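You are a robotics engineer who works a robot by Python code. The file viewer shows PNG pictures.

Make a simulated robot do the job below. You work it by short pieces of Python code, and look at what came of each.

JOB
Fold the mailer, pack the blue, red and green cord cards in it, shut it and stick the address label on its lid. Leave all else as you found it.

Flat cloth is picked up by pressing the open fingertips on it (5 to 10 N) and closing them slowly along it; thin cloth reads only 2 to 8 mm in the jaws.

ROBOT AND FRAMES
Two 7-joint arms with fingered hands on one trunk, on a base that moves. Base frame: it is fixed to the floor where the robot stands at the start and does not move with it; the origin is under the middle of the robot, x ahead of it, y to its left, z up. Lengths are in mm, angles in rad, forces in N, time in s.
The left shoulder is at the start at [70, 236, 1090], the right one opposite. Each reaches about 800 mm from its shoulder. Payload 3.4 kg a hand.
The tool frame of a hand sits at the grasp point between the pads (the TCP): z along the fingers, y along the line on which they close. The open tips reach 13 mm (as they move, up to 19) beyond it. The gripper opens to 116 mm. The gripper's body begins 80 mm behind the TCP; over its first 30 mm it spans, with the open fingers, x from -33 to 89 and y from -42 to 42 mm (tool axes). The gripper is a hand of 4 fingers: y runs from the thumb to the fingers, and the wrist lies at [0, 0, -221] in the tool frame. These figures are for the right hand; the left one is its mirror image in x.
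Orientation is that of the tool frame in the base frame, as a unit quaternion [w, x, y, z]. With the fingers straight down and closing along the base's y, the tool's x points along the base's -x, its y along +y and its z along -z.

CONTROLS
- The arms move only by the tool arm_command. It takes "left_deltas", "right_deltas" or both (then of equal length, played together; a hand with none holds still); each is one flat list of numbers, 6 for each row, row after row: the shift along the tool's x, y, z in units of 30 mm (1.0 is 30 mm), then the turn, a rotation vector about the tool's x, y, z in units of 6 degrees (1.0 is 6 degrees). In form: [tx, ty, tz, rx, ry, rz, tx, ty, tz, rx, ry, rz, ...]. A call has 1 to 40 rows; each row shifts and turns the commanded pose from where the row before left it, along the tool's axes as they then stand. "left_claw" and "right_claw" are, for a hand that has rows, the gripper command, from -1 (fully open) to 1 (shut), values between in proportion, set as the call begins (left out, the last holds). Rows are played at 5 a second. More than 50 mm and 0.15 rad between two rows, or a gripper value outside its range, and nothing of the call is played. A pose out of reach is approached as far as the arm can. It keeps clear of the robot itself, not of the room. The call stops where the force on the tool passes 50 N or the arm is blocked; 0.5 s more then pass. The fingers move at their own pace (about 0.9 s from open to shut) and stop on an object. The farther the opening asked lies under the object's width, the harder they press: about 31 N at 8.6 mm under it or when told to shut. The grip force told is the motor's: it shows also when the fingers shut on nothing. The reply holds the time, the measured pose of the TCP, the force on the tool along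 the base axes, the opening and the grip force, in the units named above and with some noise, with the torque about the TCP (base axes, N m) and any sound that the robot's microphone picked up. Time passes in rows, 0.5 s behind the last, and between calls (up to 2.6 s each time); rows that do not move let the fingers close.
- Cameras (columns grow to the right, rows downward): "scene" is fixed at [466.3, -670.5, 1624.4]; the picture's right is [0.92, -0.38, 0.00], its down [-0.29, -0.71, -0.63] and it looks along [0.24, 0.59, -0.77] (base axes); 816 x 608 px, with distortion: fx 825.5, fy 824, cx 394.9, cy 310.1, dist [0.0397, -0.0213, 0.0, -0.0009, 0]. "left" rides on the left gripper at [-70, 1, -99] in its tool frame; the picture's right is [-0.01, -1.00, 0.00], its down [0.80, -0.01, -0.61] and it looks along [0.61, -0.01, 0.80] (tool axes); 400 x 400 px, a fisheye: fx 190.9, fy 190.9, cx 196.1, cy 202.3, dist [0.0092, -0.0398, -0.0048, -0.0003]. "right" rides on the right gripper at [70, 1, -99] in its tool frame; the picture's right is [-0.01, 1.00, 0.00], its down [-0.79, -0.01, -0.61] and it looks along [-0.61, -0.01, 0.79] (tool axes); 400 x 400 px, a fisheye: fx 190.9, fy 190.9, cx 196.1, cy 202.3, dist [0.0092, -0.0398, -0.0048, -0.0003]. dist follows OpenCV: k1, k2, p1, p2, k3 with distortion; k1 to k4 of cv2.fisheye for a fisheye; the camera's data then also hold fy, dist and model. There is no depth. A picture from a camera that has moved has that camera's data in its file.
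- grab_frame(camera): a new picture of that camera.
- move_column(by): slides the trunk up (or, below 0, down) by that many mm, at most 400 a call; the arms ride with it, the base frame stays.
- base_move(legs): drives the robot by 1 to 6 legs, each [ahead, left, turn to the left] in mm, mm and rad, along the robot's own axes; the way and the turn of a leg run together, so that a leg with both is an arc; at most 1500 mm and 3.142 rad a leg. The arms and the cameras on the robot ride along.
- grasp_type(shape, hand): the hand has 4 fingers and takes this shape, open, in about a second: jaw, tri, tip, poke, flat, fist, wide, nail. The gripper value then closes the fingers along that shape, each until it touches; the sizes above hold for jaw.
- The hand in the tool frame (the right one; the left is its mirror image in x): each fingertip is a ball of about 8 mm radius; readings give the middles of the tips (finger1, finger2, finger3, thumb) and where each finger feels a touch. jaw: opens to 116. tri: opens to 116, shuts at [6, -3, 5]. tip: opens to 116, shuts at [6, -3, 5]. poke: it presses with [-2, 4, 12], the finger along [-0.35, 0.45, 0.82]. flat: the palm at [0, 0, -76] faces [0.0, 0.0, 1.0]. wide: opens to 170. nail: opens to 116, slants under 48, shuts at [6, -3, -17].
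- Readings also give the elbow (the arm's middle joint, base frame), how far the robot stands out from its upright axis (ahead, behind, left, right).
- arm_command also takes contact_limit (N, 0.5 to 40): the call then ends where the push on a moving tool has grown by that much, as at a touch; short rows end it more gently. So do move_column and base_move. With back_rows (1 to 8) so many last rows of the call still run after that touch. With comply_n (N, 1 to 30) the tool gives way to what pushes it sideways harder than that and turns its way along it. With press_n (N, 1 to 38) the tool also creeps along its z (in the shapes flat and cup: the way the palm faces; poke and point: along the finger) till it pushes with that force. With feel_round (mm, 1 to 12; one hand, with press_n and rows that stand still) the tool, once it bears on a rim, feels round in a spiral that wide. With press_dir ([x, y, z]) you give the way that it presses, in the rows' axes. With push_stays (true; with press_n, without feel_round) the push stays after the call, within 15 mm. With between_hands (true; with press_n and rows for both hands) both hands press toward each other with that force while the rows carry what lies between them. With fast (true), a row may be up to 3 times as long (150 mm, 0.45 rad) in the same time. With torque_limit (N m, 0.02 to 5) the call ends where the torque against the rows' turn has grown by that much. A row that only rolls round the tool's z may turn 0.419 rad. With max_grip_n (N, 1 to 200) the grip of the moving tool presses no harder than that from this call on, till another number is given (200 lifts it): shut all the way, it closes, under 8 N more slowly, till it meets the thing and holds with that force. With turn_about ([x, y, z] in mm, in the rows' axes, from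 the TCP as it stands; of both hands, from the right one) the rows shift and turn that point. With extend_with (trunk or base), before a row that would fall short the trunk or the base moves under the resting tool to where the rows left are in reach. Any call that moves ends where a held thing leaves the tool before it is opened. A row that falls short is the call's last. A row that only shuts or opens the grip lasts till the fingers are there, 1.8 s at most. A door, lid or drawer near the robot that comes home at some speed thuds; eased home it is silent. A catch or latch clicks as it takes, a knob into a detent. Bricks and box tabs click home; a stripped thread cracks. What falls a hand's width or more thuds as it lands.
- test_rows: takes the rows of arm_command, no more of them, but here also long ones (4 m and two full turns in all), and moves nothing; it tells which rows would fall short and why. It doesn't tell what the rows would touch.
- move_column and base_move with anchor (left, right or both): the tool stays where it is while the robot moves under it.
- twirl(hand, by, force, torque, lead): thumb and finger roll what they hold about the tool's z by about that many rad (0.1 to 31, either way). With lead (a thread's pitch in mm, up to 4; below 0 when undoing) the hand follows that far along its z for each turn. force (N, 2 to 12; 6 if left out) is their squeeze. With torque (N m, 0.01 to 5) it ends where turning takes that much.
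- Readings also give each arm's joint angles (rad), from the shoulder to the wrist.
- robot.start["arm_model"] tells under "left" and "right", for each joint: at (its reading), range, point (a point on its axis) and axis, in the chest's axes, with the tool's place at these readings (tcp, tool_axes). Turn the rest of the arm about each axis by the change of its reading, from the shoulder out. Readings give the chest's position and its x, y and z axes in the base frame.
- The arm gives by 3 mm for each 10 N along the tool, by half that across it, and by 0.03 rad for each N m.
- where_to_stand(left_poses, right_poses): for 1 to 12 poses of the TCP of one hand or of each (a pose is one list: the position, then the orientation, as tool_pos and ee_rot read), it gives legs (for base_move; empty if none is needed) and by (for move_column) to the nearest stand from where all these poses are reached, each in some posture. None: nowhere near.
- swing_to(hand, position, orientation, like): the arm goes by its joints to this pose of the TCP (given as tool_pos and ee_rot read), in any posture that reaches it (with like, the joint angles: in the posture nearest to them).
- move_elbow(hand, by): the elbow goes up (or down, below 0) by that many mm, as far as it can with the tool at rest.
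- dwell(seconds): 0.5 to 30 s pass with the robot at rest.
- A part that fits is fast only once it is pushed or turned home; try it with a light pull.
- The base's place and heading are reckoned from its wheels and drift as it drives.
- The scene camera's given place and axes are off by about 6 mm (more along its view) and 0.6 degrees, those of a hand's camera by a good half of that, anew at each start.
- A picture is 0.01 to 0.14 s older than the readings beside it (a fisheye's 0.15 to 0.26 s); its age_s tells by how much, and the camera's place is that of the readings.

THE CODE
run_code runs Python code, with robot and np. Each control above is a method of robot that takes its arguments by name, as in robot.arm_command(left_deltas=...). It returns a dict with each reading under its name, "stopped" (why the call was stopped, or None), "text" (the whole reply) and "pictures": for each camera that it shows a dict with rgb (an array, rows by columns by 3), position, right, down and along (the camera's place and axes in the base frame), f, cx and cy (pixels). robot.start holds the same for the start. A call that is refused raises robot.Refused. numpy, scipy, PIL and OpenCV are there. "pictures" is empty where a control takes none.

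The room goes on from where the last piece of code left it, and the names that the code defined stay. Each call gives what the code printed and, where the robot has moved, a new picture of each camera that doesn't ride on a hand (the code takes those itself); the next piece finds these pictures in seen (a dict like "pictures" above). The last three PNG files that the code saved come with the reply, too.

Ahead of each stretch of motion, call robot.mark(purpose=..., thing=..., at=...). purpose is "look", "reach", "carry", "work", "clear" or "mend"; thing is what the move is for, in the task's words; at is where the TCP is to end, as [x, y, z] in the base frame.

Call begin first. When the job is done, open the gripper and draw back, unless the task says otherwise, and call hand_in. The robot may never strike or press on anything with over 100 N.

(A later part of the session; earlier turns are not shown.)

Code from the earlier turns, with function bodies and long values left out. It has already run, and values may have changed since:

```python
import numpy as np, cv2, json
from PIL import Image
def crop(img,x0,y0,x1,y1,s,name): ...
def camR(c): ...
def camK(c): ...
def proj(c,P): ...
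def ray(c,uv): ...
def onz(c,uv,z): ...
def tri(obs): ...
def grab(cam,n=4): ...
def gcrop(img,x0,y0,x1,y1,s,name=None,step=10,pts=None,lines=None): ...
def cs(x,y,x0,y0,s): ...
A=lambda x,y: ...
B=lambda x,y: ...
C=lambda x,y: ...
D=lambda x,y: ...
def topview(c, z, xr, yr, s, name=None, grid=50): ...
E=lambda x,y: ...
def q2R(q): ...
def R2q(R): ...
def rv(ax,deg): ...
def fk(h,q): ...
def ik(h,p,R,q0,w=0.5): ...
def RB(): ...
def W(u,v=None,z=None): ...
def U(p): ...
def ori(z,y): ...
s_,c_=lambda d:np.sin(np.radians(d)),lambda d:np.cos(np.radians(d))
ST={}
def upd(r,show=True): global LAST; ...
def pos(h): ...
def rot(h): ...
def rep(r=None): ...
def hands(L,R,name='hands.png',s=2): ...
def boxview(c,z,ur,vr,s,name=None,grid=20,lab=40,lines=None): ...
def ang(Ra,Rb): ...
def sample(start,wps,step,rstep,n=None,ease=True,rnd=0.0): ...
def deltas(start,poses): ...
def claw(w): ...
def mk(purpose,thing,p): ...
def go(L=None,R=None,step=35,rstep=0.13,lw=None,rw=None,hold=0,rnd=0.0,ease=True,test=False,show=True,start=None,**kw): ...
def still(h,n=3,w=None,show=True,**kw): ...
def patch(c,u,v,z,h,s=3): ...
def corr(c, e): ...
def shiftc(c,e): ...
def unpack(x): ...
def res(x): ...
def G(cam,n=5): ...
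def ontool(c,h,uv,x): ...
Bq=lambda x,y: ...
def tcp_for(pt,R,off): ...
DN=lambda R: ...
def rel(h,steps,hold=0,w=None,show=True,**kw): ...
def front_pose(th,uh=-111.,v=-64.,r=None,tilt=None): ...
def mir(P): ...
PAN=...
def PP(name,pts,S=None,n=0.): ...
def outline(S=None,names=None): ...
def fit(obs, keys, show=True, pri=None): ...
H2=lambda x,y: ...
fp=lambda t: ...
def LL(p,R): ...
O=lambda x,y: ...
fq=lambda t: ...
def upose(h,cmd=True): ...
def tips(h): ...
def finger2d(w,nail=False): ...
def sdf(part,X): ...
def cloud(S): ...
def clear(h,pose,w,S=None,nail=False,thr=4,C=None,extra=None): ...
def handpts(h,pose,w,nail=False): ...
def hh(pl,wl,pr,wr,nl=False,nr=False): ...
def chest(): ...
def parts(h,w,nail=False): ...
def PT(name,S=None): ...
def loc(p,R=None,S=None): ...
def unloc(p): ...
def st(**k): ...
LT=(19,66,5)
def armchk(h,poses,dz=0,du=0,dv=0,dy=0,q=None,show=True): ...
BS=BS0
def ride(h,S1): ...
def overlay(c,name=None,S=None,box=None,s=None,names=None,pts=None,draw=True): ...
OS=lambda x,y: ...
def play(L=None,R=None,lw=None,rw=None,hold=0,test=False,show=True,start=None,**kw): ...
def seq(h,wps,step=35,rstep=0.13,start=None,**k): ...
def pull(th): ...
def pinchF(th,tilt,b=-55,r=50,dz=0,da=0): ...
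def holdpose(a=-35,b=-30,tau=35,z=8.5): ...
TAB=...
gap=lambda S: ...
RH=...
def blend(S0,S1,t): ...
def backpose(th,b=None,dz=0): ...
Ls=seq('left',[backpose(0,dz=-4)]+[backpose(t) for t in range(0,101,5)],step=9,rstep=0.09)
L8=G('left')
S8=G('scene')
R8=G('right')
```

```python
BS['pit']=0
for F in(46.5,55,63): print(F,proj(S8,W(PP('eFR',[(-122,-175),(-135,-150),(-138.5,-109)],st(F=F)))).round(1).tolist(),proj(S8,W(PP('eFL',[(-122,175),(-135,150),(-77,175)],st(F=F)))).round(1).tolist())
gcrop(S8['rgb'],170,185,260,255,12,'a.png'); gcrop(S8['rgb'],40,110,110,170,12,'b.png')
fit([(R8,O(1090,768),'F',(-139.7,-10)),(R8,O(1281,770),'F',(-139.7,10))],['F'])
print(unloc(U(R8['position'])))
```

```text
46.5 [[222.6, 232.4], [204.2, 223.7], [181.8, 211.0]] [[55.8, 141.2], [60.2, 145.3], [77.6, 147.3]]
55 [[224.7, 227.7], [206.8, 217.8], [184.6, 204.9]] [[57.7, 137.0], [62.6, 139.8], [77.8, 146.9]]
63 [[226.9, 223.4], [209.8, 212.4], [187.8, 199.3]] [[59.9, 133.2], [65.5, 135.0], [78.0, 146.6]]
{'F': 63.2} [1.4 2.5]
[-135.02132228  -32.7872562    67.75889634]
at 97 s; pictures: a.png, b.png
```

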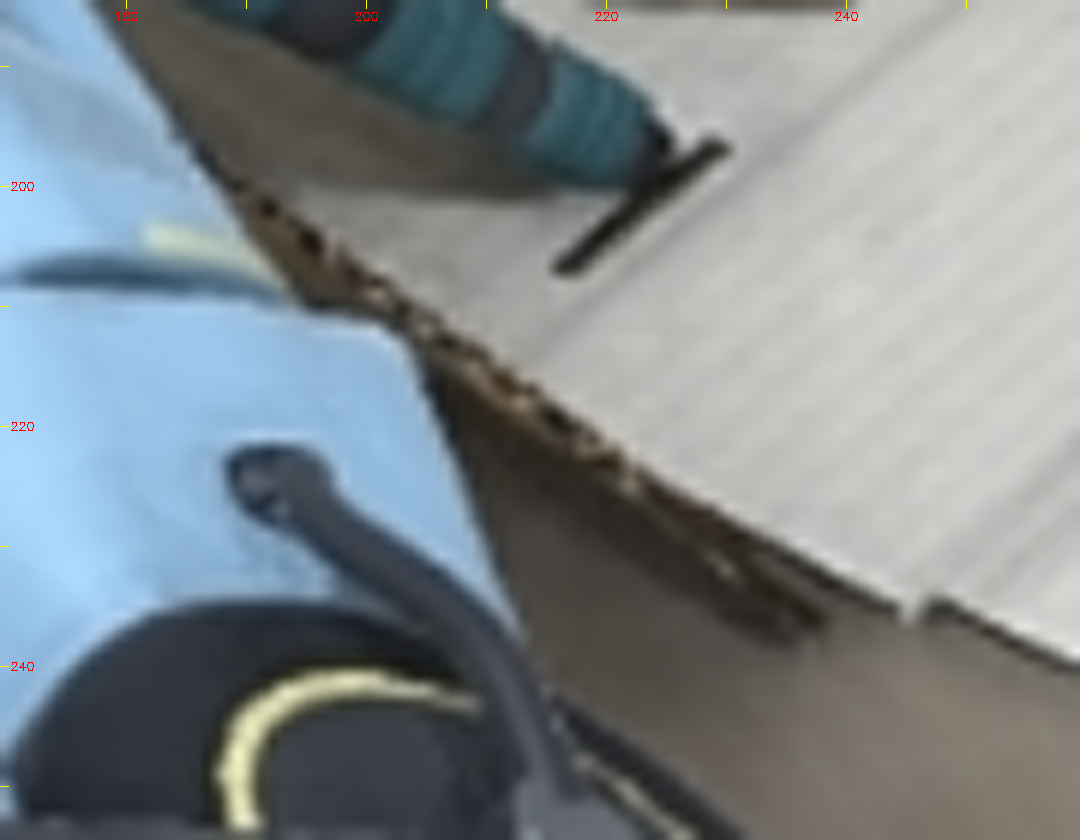

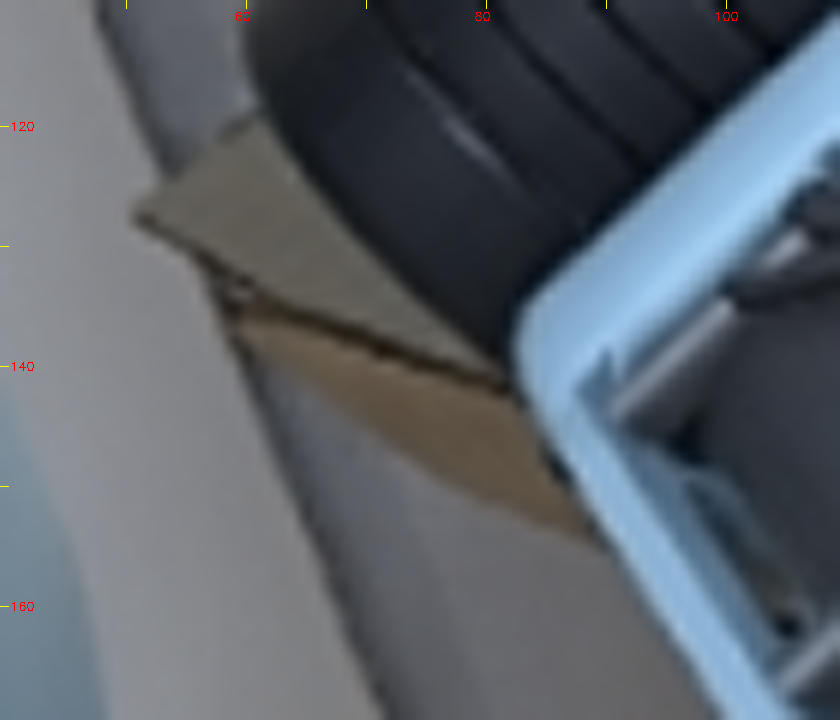

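```python
for k,v in PAN.items(): print(k,v)
print(LT,RH,TAB if len(str(TAB))<300 else np.shape(TAB))
print({k:(v if len(str(v))<200 else '..') for k,v in ST.items()})
cS=G('scene'); cL=G('left'); cR=G('right')
Image.fromarray(cv2.resize(cS['rgb'],None,fx=1.7,fy=1.7,interpolation=cv2.INTER_CUBIC)).save('s.png')
overlay(cS,'so.png'); hands(cL,cR)
```

```text
base (None, None, None, [(-72.8, -110), (-72.8, 110), (72.8, 110), (72.8, -110)])
F ('base', (-72.8, 0), (0, 1), [(-72.8, -108.5), (-139.7, -108.5), (-139.7, -10), (-131, -5), (-131, 5), (-139.7, 10), (-139.7, 108.5), (-72.8, 108.5)])
B ('base', (72.8, 0), (0, -1), [(72.8, -108.5), (141, -108.5), (141, 108.5), (72.8, 108.5)])
eFL ('F', (0, 108.5), (1, 0), [(-74.5, 109), (-74.5, 172), (-77, 175), (-122, 175), (-135, 150), (-138.5, 109)])
eFR ('F', (0, -108.5), (-1, 0), [(-74.5, -109), (-74.5, -172), (-77, -175), (-122, -175), (-135, -150), (-138.5, -109)])
eBL ('B', (0, 108.5), (1, 0), [(74.5, 109), (74.5, 172), (77, 175), (122, 175), (135, 150), (138.5, 109)])
eBR ('B', (0, -108.5), (-1, 0), [(74.5, -109), (74.5, -172), (77, -175), (122, -175), (135, -150), (138.5, -109)])
lid ('B', (141, 0), (0, -1), [(141, -100), (279, -100), (279, 100), (141, 100)])
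wL ('lid', (0, 99.5), (1, 0), [(143, 100), (146, 112), (156, 127), (175, 143), (203, 159.5), (253, 159.5), (274, 100)])
wR ('lid', (0, -99.5), (-1, 0), [(143, -100), (146, -112), (156, -127), (175, -143), (203, -159.5), (253, -159.5), (274, -100)])
T ('lid', (279, 0), (0, -1), [(279, -95.5), (324, -95.5), (337, -89), (343.5, -75), (343.5, 75), (337, 89), (324, 95.5), (279, 95.5)])
oL ('base', (0, 110.5), (1, 0), [(-73.5, 110.5), (-73.5, 179), (73.5, 179), (73.5, 110.5)])
sL ('oL', (0, 179), (1, 0), [(-69.5, 179), (-69.5, 185.5), (69.5, 185.5), (69.5, 179)])
iL ('sL', (0, 185.5), (1, 0), [(-69.5, 185.5), (-66, 253.5), (66, 253.5), (69.5, 185.5)])
oR ('base', (0, -110.5), (-1, 0), [(-73.5, -110.5), (-73.5, -179), (73.5, -179), (73.5, -110.5)])
sR ('oR', (0, -179), (-1, 0), [(-69.5, -179), (-69.5, -185.5), (69.5, -185.5), (69.5, -179)])
iR ('sR', (0, -185.5), (-1, 0), [(-69.5, -185.5), (-66, -253.5), (66, -253.5), (69.5, -185.5)])
(19, 66, 5) [[-0.81905736 -0.01520418  0.57351014]
 [-0.01245453  0.99988441  0.00872076]
 [-0.57357644  0.         -0.81915204]] [[-162.  263.   -1.]
 [-162.  260.   -1.]
 [-162.  257.   -1.]
 ...
 [-162.  280.  -12.]
 [-162.  280.   -8.]
 [-162.  280.   -4.]]
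{'stopped': None, 'time_s': 96.9, 'left_tool_pos': [614.9, 553.4, 867.8], 'left_ee_rot': [-0.025, 0.339, -0.622, 0.705], 'left_wrist_force': [2.2, 3.9, -1.3], 'left_torque': [0.16, -0.24, 0.01], 'left_width': 115.3, 'left_finger_force': 0.1, 'left_shape': 'jaw', 'left_fingertips': [[-19.1, 66.2, 5.2], [19.1, 63.9, 5.6], [18.4, -67.4, 4.3], [-18.9, -66.2, 4.9]], 'left_joint angles': [0.164, 1.805, -1.33, 1.686, 0.653, 1.419, -2.286], 'left_elbow': [378.6, 692.6, 1144.3], 'right_tool_pos': [549.7, 367.6, 785.2], 'right_ee_rot': [0.281, -0.279, 0.914, 0.093], 'right_wrist_force': [-2.1, -6.3, 22.9], 'right_torque': [-0.03, 0.48, 0.21], 'right_width': 115.6, 'right_finger_force': 0.0, 'right_shape': 'nail', 'right_fingertips': [[19.6, 65.4, 5.0], [-18.5, 65.8, 4.7], [-19.2, -66.1, 5.0], [17.9, -65.9, 5.7]], 'right_joint angles': [0.826, -0.129, -1.634, 1.829, 0.309, -1.529, -0.426], 'right_elbow': [490.2, -6.7, 923.8], 'trunk travel left (down, up)': [-612.0, 328.0], 'robot x, y, heading': [244.6, 197.5, -0.121], 'stands out': [376.0, 263.0, 628.0, 294.0], 'chest position': [246.5, 198.8, 1104.9], 'chest axes': [[0.9931, -0.1173, -0.0003], [0.1173, 0.9931, -0.0006], [0.0003, 0.0006, 1.0]], 'arm_model': '..', "left joints allow a turn about the tool's z of": [0.698, -5.411], "right joints allow a turn about the tool's z of": [0.873, -2.967], 'stopped in row 10 (left hand)': "the force on the tool changed by as much as was asked; the commanded pose now lies on the row's line, as far along as the tool got", 'left_mean force': [3.12, 2.66, -1.29], 'left_still pressing with': 20, 'right_mean force': [-1.32, -6.84, 21.81], 'stopped in row 7 (right hand)': "the force on the tool changed by as much as was asked; the commanded pose now lies on the row's line, as far along as the tool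 got", 'right_touch': [[22.8, 72.6, 10.2], None, None, [20.6, -66.9, 10.2]], 'left_touch': [None, [24.5, 70.4, 8.8], None, None], 'right_still pressing with': 22}
at 97 s; pictures: s.png, so.png, hands.png
```

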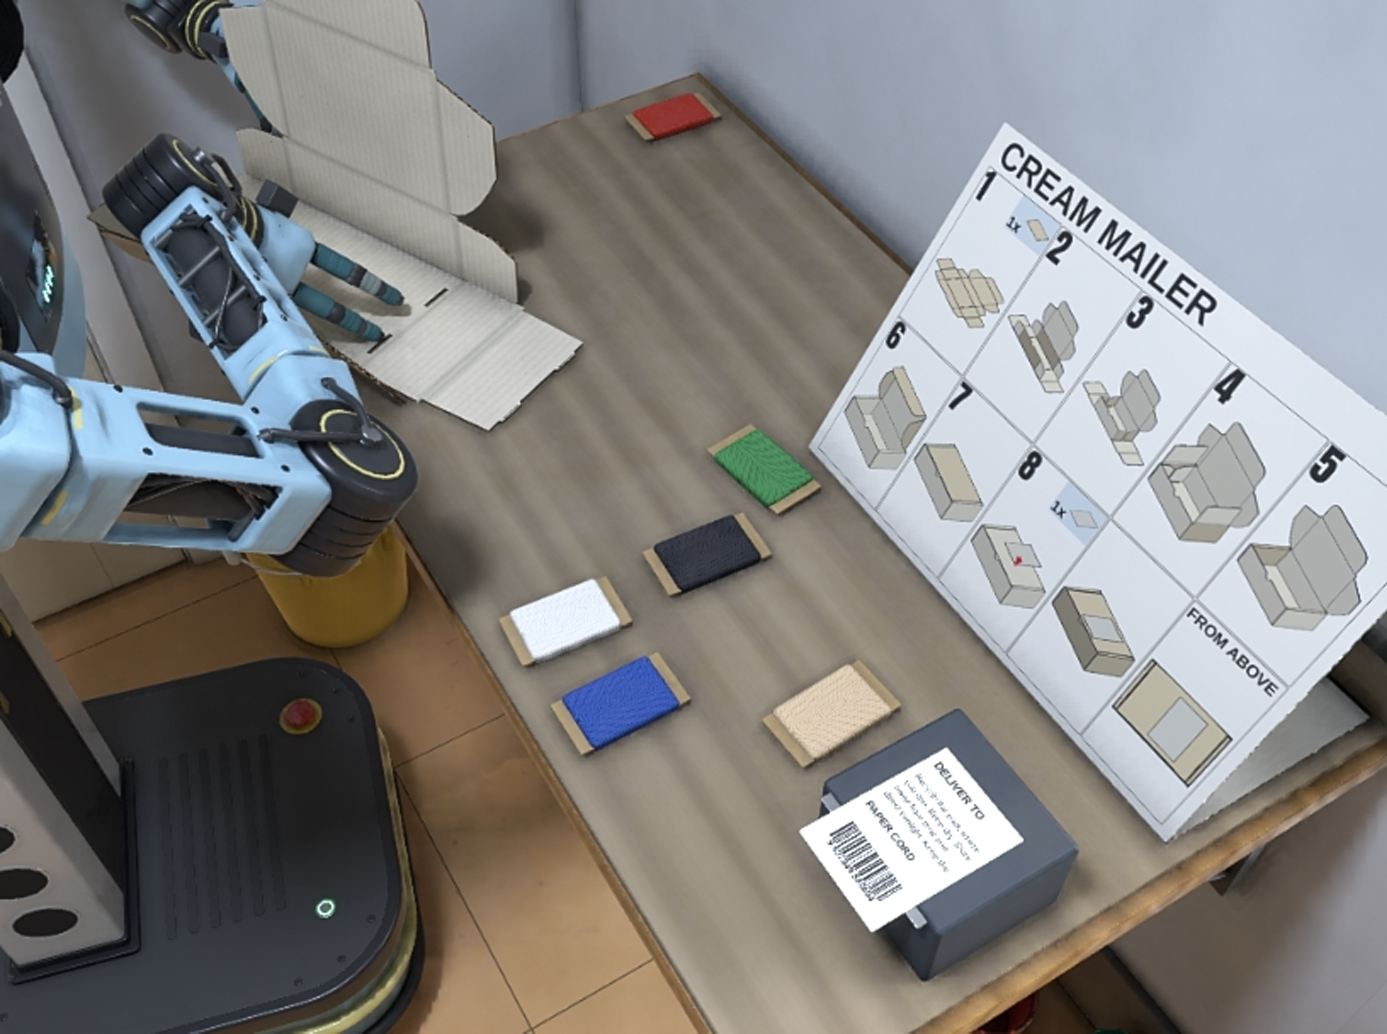

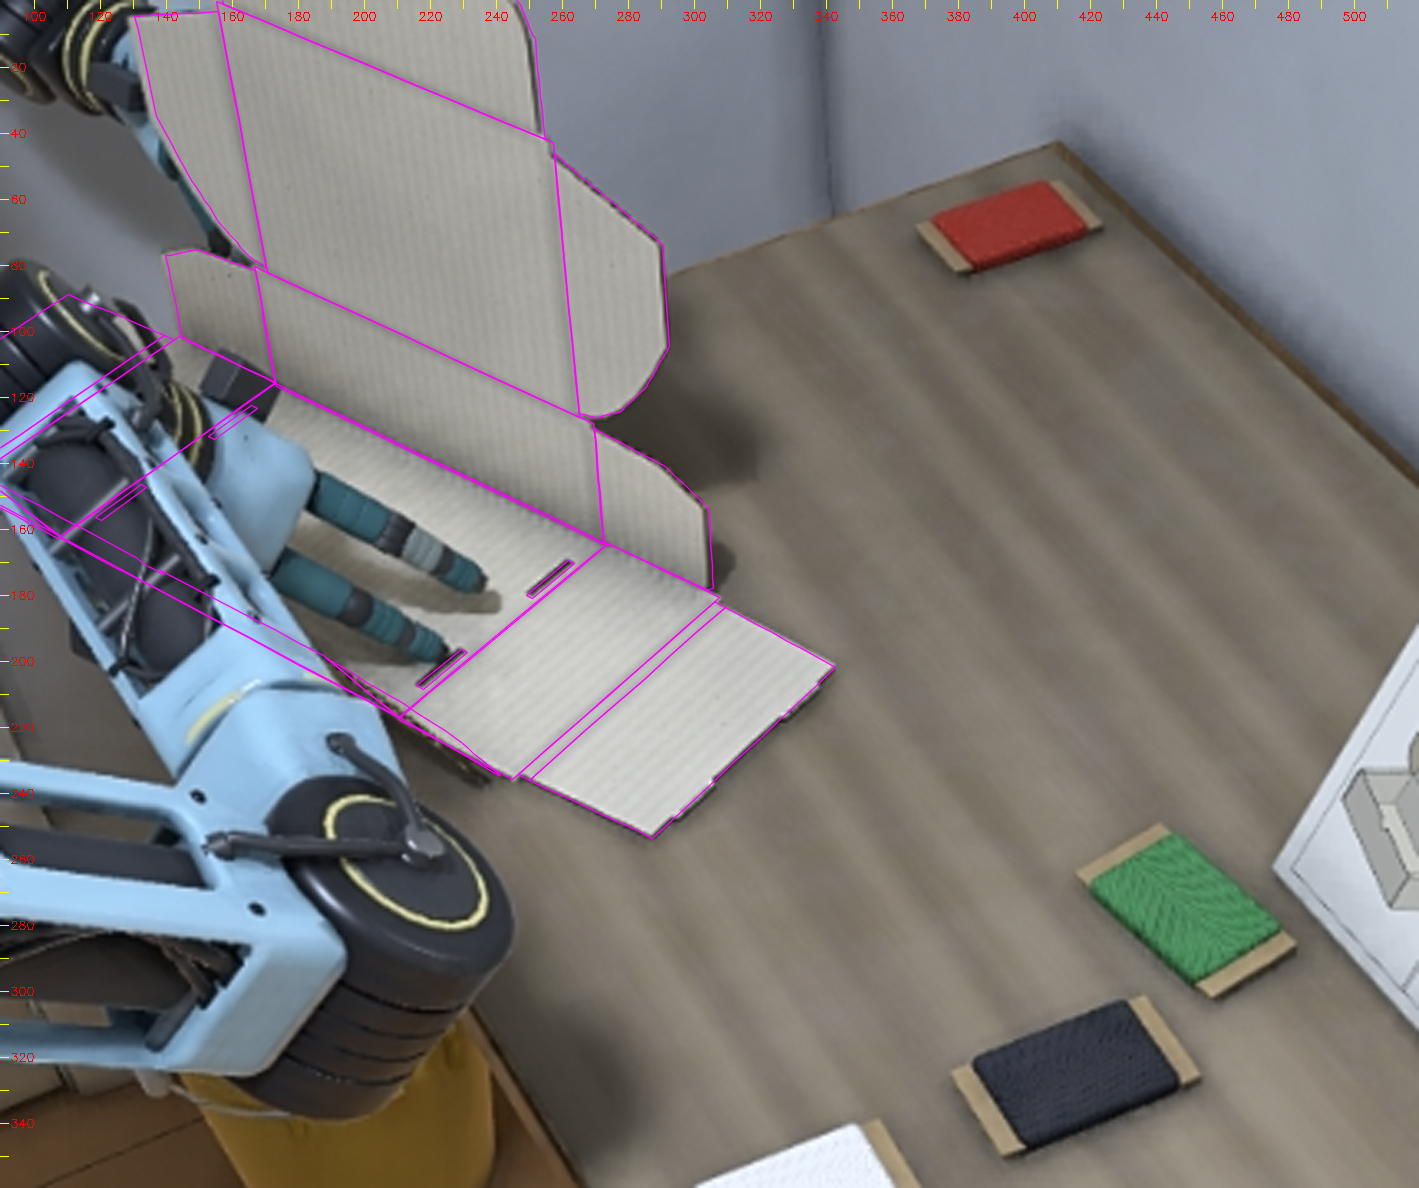

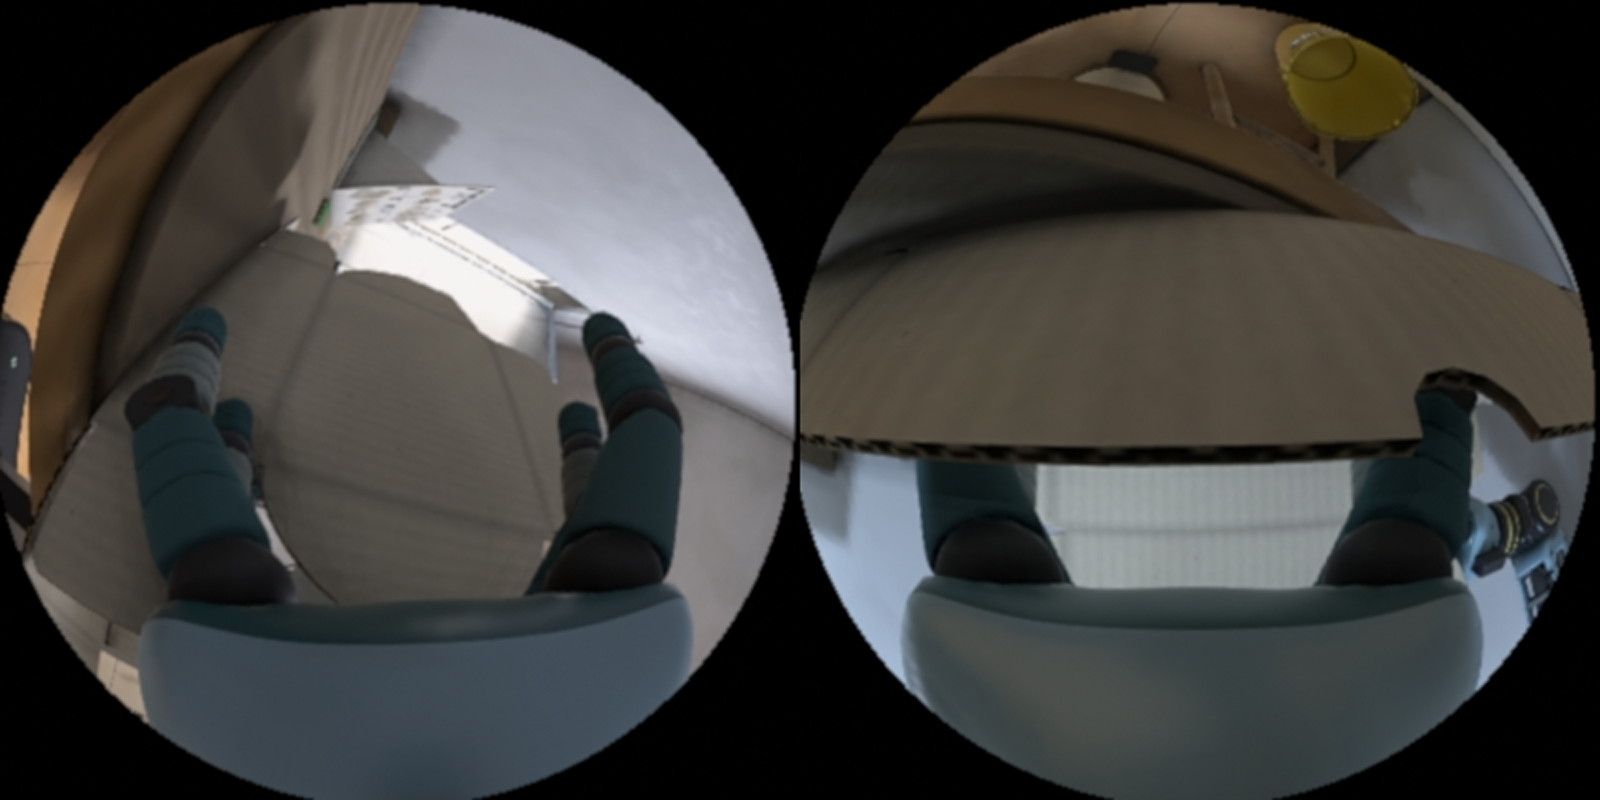

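```python
BS['F']=60
pr=upose('right',False)
for th in [85,95,110,120,130,140,148]:
    P=backpose(th)
    # lid angle that just clears the right hand
    ld=0
    while ld>-70 and [c for c in clear('right',pr,116,st(B=th,lid=ld),thr=0) if c[1] in('lid','T','wL','wR','B')]: ld-=2
    print(th,P[0].round(1),'lid',ld,[c for c in clear('right',pr,116,st(B=th,lid=ld),thr=3) if c[1]!='base'][:3],'|',clear('left',P,116,st(B=th,lid=ld),thr=3)[:5],hh(P,116,pr,116))
armchk('left',[backpose(t) for t in (90,110,130,148)])
play(L=[backpose(t) for t in np.arange(90,149,5.8)],test=True)
print(upose('left'),backpose(85))
```

```text
85 [-19.  304.8  97.1] lid 0 [(0.2, 'table', 'thd'), (1.2, 'table', 'f1d')] | [(-0.2, 'eBL', 'f2m'), (0.2, 'B', 'f2d'), (0.7, 'eBL', 'f2d'), (2.9, 'B', 'f2m')] (98.6, 'f2d')
95 [-31.6 298.1 103.4] lid 0 [(0.2, 'table', 'thd'), (1.2, 'table', 'f1d')] | [(0.2, 'B', 'f2d'), (0.2, 'eBL', 'f2m'), (1.0, 'eBL', 'f2d')] (91.0, 'f2d')
110 [-51.3 288.1 108.7] lid 0 [(0.2, 'table', 'thd'), (1.2, 'table', 'f1d')] | [(0.3, 'B', 'f2d'), (0.9, 'eBL', 'f2m'), (1.4, 'eBL', 'f2d')] (79.7, 'f2d')
120 [-64.7 281.9 109.6] lid 0 [(0.2, 'table', 'thd'), (1.2, 'table', 'f1d')] | [(0.4, 'B', 'f2d'), (1.1, 'eBL', 'f2m'), (1.5, 'eBL', 'f2d')] (72.5, 'f2d')
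130 [-77.7 275.9 108.4] lid -2 [(0.2, 'table', 'thd'), (0.3, 'T', 'wrist'), (0.6, 'lid', 'bbox')] | [(0.3, 'B', 'f2d'), (1.3, 'eBL', 'f2m'), (1.5, 'eBL', 'f2d')] (66.0, 'f2d')
140 [-90.2 270.2 105.3] lid -18 [(0.2, 'table', 'thd'), (0.6, 'lid', 'bbox'), (1.2, 'table', 'f1d')] | [(0.2, 'B', 'f2d'), (1.4, 'eBL', 'f2m'), (1.6, 'eBL', 'f2d')] (60.5, 'f2d')
148 [-99.5 265.9 101.5] lid -32 [(0.2, 'table', 'thd'), (1.2, 'table', 'f1d'), (1.8, 'lid', 'bbox')] | [(0.2, 'B', 'f2d'), (1.4, 'eBL', 'f2m'), (1.7, 'eBL', 'f2d')] (57.1, 'f2d')
  e 0.0 [ 0.15  1.81 -1.36  1.69  0.71  1.43 -2.21] elb [-243.  465.  379.] wr [-123.  500.  101.]
  e 0.0 [ 0.16  1.87 -1.41  1.79  0.7   1.43 -2.47] elb [-248.  464.  394.] wr [-144.  489.  109.]
  e 0.0 [ 0.17  1.9  -1.49  1.88  0.69  1.43 -2.76] elb [-252.  463.  402.] wr [-170.  477.  108.]
  e 0.0 [ 0.27  1.9  -1.63  1.93  0.66  1.4  -3.  ] elb [-262.  466.  398.] wr [-192.  467.  102.]
11 rows: ['every row is in reach', 'left fingertips at the last pose, as now bent (base frame): [[560.0, 526.0, 798.0], [527.0, 505.0, 800.0], [526.0, 506.0, 931.0], [559.0, 526.0, 930.0]]']
(array([-23.25484462, 289.13347027, 104.69360934]), array([[-0.82341575, -0.41342684,  0.38867051],
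       [-0.34936797, -0.17036452, -0.92136744],
       [ 0.44713369, -0.89445748, -0.00415727]])) (array([-19.02663898, 304.79862963,  97.11448458]), array([[-0.72209212, -0.52824966,  0.44669371],
       [-0.36052164, -0.26374119, -0.89468694],
       [ 0.5904296 , -0.80708914,  0.        ]]))
at 97 s; pictures: scene
```

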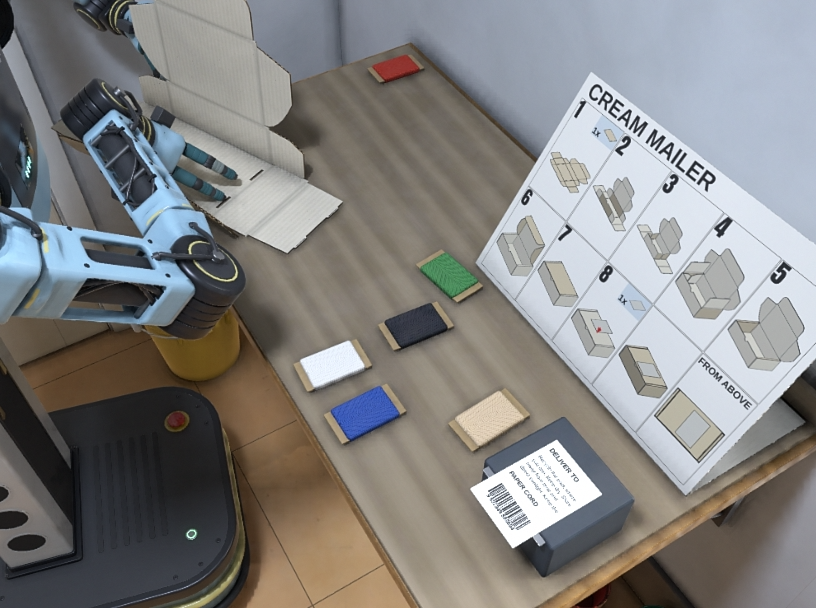

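```python
pl,Rl=upose('left',False)
ax_b=loc((0,1,0))[0]-loc((0,0,0))[0]
Rl0=Rl.copy()
def back2(th,b=90,dz=0):
    r=np.interp(th,[85,150],[57,52]); roll=np.interp(th,[85,150],[0,27])
    R=rv(-ax_b,roll)@Rl0
    pt=loc([72.8+r*c_(th)+9*s_(th),b,r*s_(th)-9*c_(th)+dz])[0]
    return tcp_for(pt,R,LT),R
for th in [85,100,120,140,148]:
    P=back2(th); print(th,P[0].round(1),clear('left',P,116,st(B=th,lid=min(0,-(th-129)*1.7)),thr=3)[:5],hh(P,116,pr,116))
armchk('left',[back2(t) for t in (90,110,130,148)])
mk('work','mailer (hold down)',upose('right',False)[0])
Rr=upose('right')[1]
rel('right',[(-0.4,-1.0,0)],hold=1,press_n=32,press_dir=DN(Rr),push_stays=True)
mk('work','mailer back wall',back2(138)[0])
play(L=[back2(t) for t in (89,95,102,109,116,123,129,134,138)],hold=0)
cS=G('scene'); overlay(cS,'so.png',S=st(B=138,lid=-14))
```

```text
85 [-21.  291.3 106.6] [(0.3, 'B', 'f2d'), (0.4, 'eBL', 'f2m'), (0.5, 'B', 'f2m'), (1.9, 'eBL', 'f2d')] (94.9, 'f2d')
100 [-39.6 282.8 111.9] [(0.2, 'B', 'f2d'), (0.9, 'B', 'f2m'), (1.0, 'eBL', 'f2m'), (2.4, 'eBL', 'f2d')] (82.8, 'f2d')
120 [-64.1 271.5 112.2] [(0.4, 'B', 'f2d'), (1.5, 'B', 'f2m'), (1.5, 'eBL', 'f2m'), (2.8, 'eBL', 'f2d')] (67.2, 'f2d')
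140 [-86.3 261.3 105.5] [(0.3, 'B', 'f2d'), (1.9, 'B', 'f2m'), (1.9, 'eBL', 'f2m')] (54.3, 'f2d')
148 [-94.1 257.7 101.2] [(0.2, 'B', 'f2d'), (2.0, 'B', 'f2m'), (2.0, 'eBL', 'f2m')] (50.6, 'f2d')
  e 0.0 [ 0.17  1.83 -1.33  1.72  0.66  1.41 -2.33] elb [-244.  465.  384.] wr [-113.  492.  110.]
  e 0.0 [ 0.18  1.89 -1.4   1.83  0.67  1.4  -2.55] elb [-249.  463.  399.] wr [-138.  481.  115.]
  e 0.0 [ 0.18  1.91 -1.47  1.9   0.67  1.39 -2.78] elb [-253.  463.  404.] wr [-162.  470.  113.]
  e 0.0 [ 0.18  1.9  -1.52  1.94  0.66  1.38 -2.97] elb [-254.  464.  401.] wr [-181.  461.  105.]
t 98.0 stopped: None
  left U [-23.1 289.9 104.9] z [ 0.39 -0.92 -0.  ] y [-0.41 -0.17 -0.89] F [ 2.9  2.  -0.7] w 115.3 g 0.0 elb [-238.  460.  381.]
  right U [-112.9  114.7   21.7] z [ 0.5   0.26 -0.82] y [-0.44  0.9   0.02] F [-0.4 -4.4 32.2] w 115.9 g 0.1 elb [-222. -247.  157.]
  | left_touch: [-, [24.1, 71.1, 8.6], -, -]
  | right_still pressing with: 32
  | right_touch: [[23.1, 72.0, 9.5], -, -, [20.8, -66.2, 10.6]]
  | right joints allow a turn about the tool's z of: [0.873, -3.142]
t 100.4 stopped: None
  left U [-87.  263.4 107.3] z [ 0.39 -0.92 -0.01] y [-0.07 -0.02 -1.  ] F [5.9 4.  4. ] w 115.1 g 0.1 elb [-254.  458.  406.]
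  right U [-112.8  115.2   21.5] z [ 0.5   0.26 -0.83] y [-0.45  0.9   0.02] F [ 1.1 -2.3 33.5] w 114.7 g 0.1 elb [-224. -247.  161.]
  | left_touch: [-, [23.9, 71.1, 10.9], -, -]
  | right_still pressing with: 32
  | right_touch: [[22.6, 72.5, 9.9], -, -, [21.8, -64.5, 9.7]]
  | left joints allow a turn about the tool's z of: [0.175, -6.109]
at 100 s; pictures: scene, so.png
```

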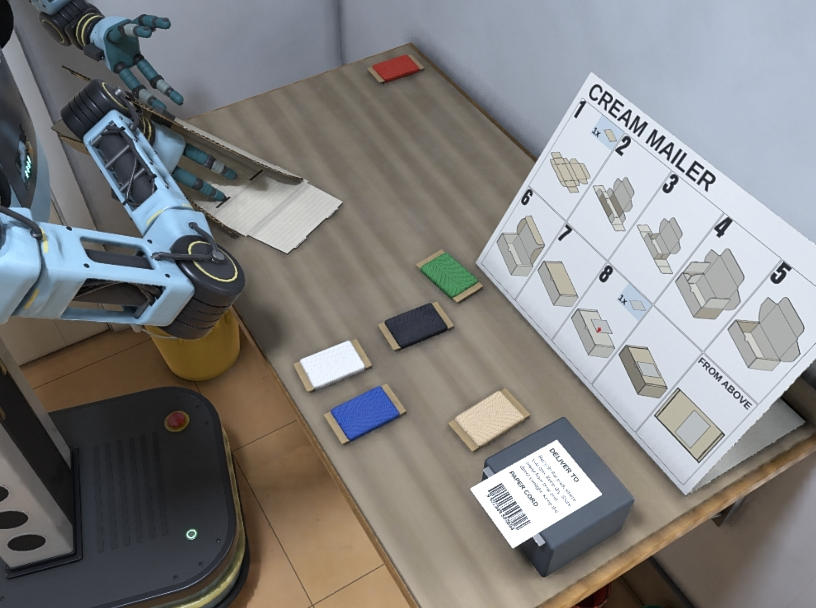

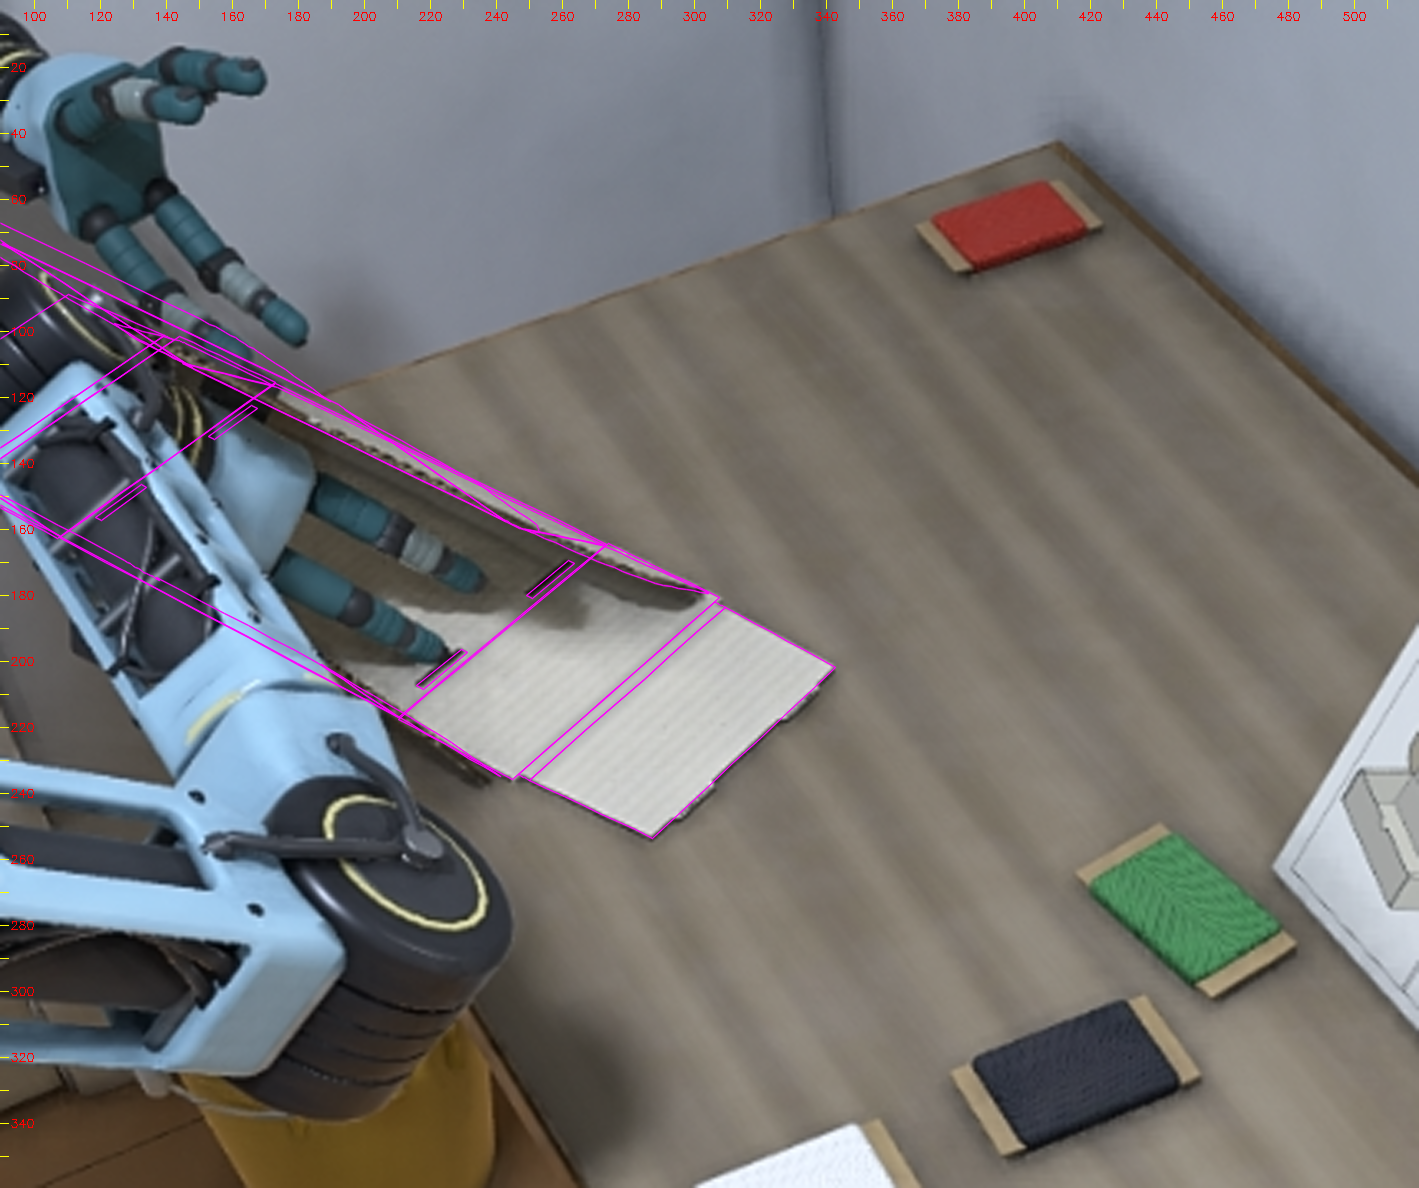

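```python
mk('work','mailer back wall',back2(153)[0])
play(L=[back2(t) for t in (142,145,148,150.5,153)],contact_limit=9)
t2=unloc(tips('left')[1]); print(t2, np.degrees(np.arctan2(t2[2],t2[0]-72.8))+np.degrees(np.arcsin(9/np.hypot(t2[2],t2[0]-72.8))))
cS=G('scene'); overlay(cS,'so.png',S=st(B=148,lid=-28),draw=False)
```

```text
t 102.0 stopped: stopped in row 5 (left hand): the force on the tool changed by as much as was asked; the commanded pose now lies on the row's line, as far along as the tool got
  left U [-92.1 259.1 108. ] z [ 0.39 -0.92 -0.02] y [ 0.    0.02 -1.  ] F [ 3.   2.2 10. ] w 115.4 g 0.1 elb [-255.  461.  409.]
  right U [-113.   115.    21.6] z [ 0.5   0.26 -0.82] y [-0.44  0.9   0.01] F [ 1.1 -2.2 33.2] w 115.7 g 0.0 elb [-220. -246.  158.]
  | left_touch: [-, [22.9, 71.1, 11.3], -, -]
  | right_still pressing with: 32
  | right_touch: [[23.1, 72.0, 9.7], -, -, [22.3, -66.5, 9.2]]
  | left joints allow a turn about the tool's z of: [0.0, -6.283]
  | stopped in row 5 (left hand): the force on the tool changed by as much as was asked; the commanded pose now lies on the row's line, as far along as the tool got
[36.86793296 89.13341111 45.24725668] 137.41523756971804
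at 102 s; pictures: scene, so.png
```

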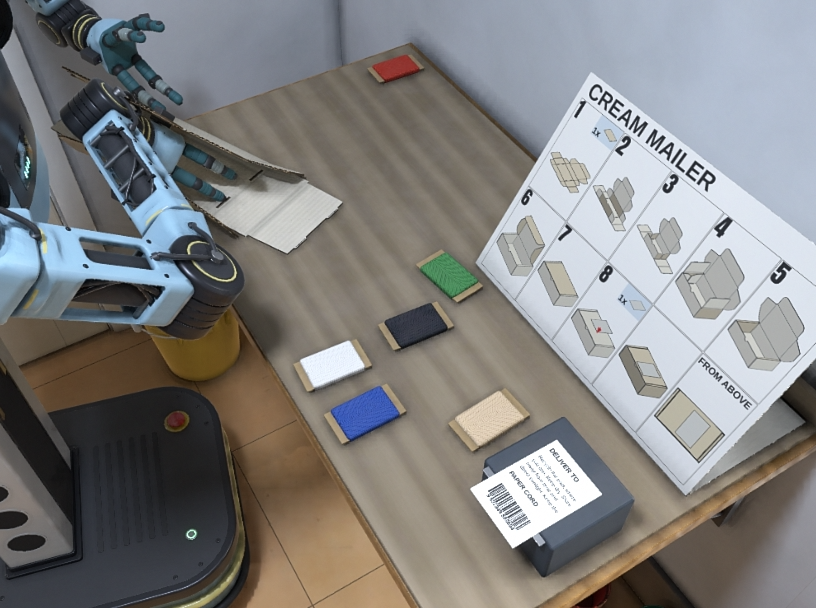

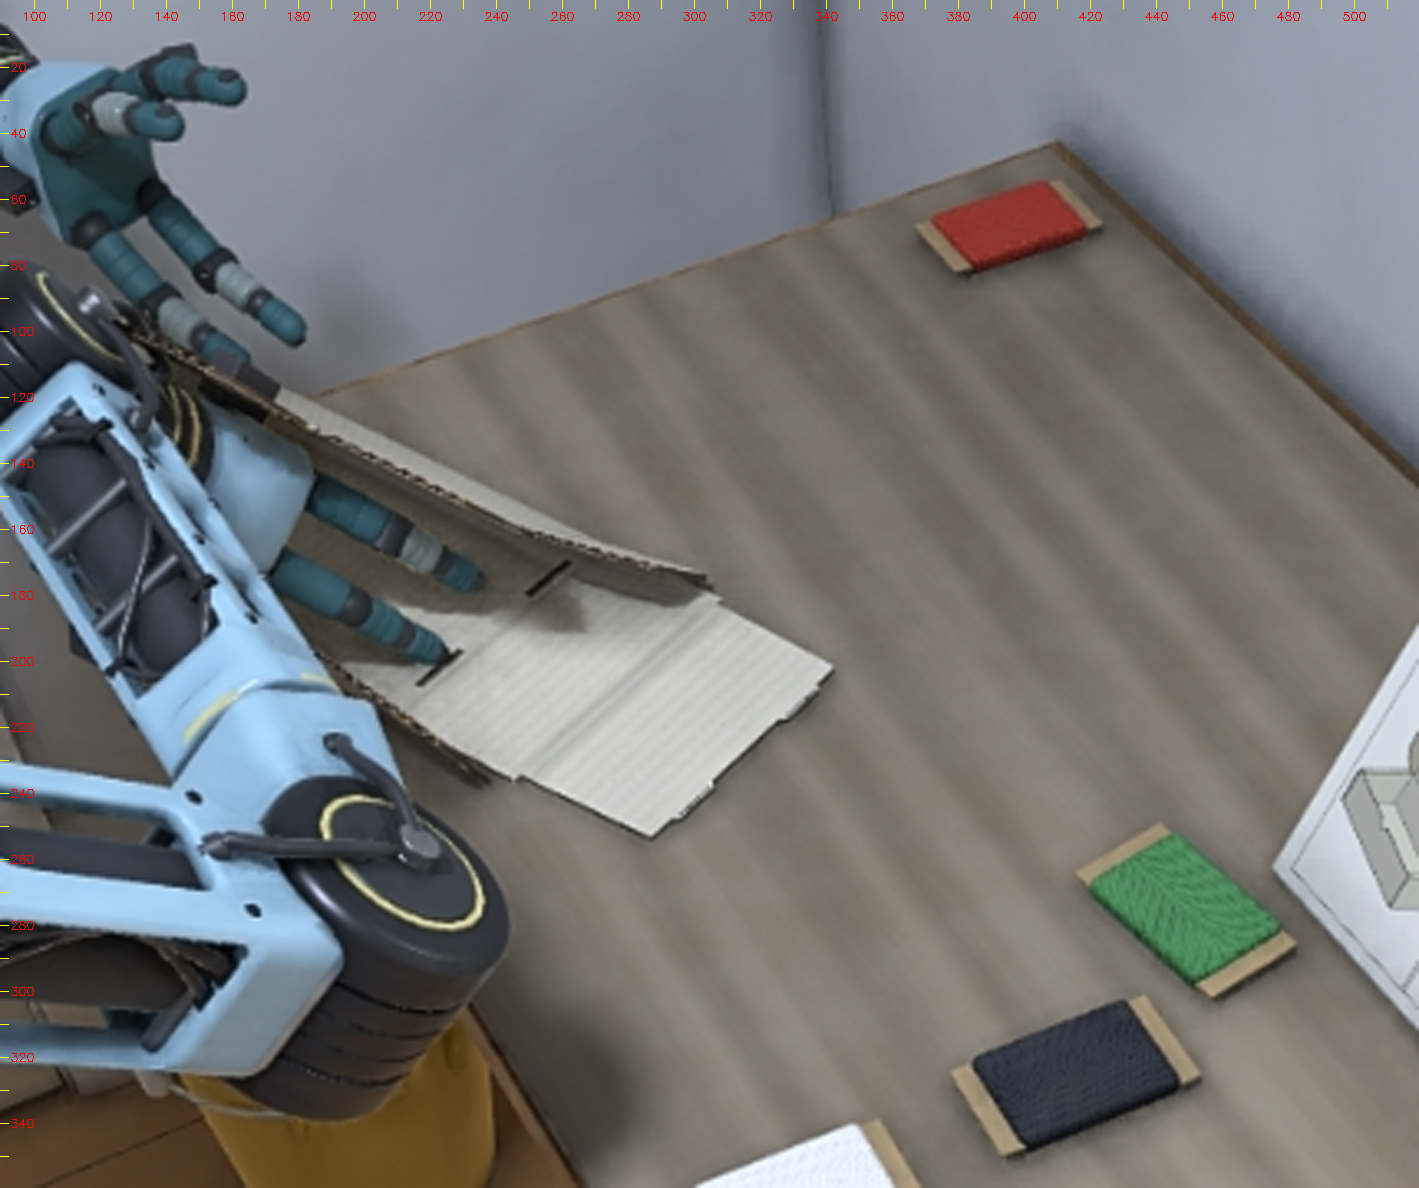

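```python
cL=G('left'); cR=G('right')
overlay(cL,'lo.png',S=st(B=137,lid=-8),box=(0,0,400,400),s=3)
overlay(cR,'ro.png',S=st(B=137,lid=-8),box=(0,0,400,400),s=3)
overlay(cS,'so.png',S=st(B=137,lid=-8),box=(40,40,340,240),s=4.6,names=['B','eBR','eBL','lid','wR','T'])
print(ST['left_joint angles'],ST['left_torque'],ST['right_torque'])
```

```text
[0.188, 1.92, -1.517, 1.943, 0.658, 1.388, -2.972] [0.07, -0.04, 0.03] [-0.09, 0.44, 0.22]
at 102 s; pictures: lo.png, ro.png, so.png
```

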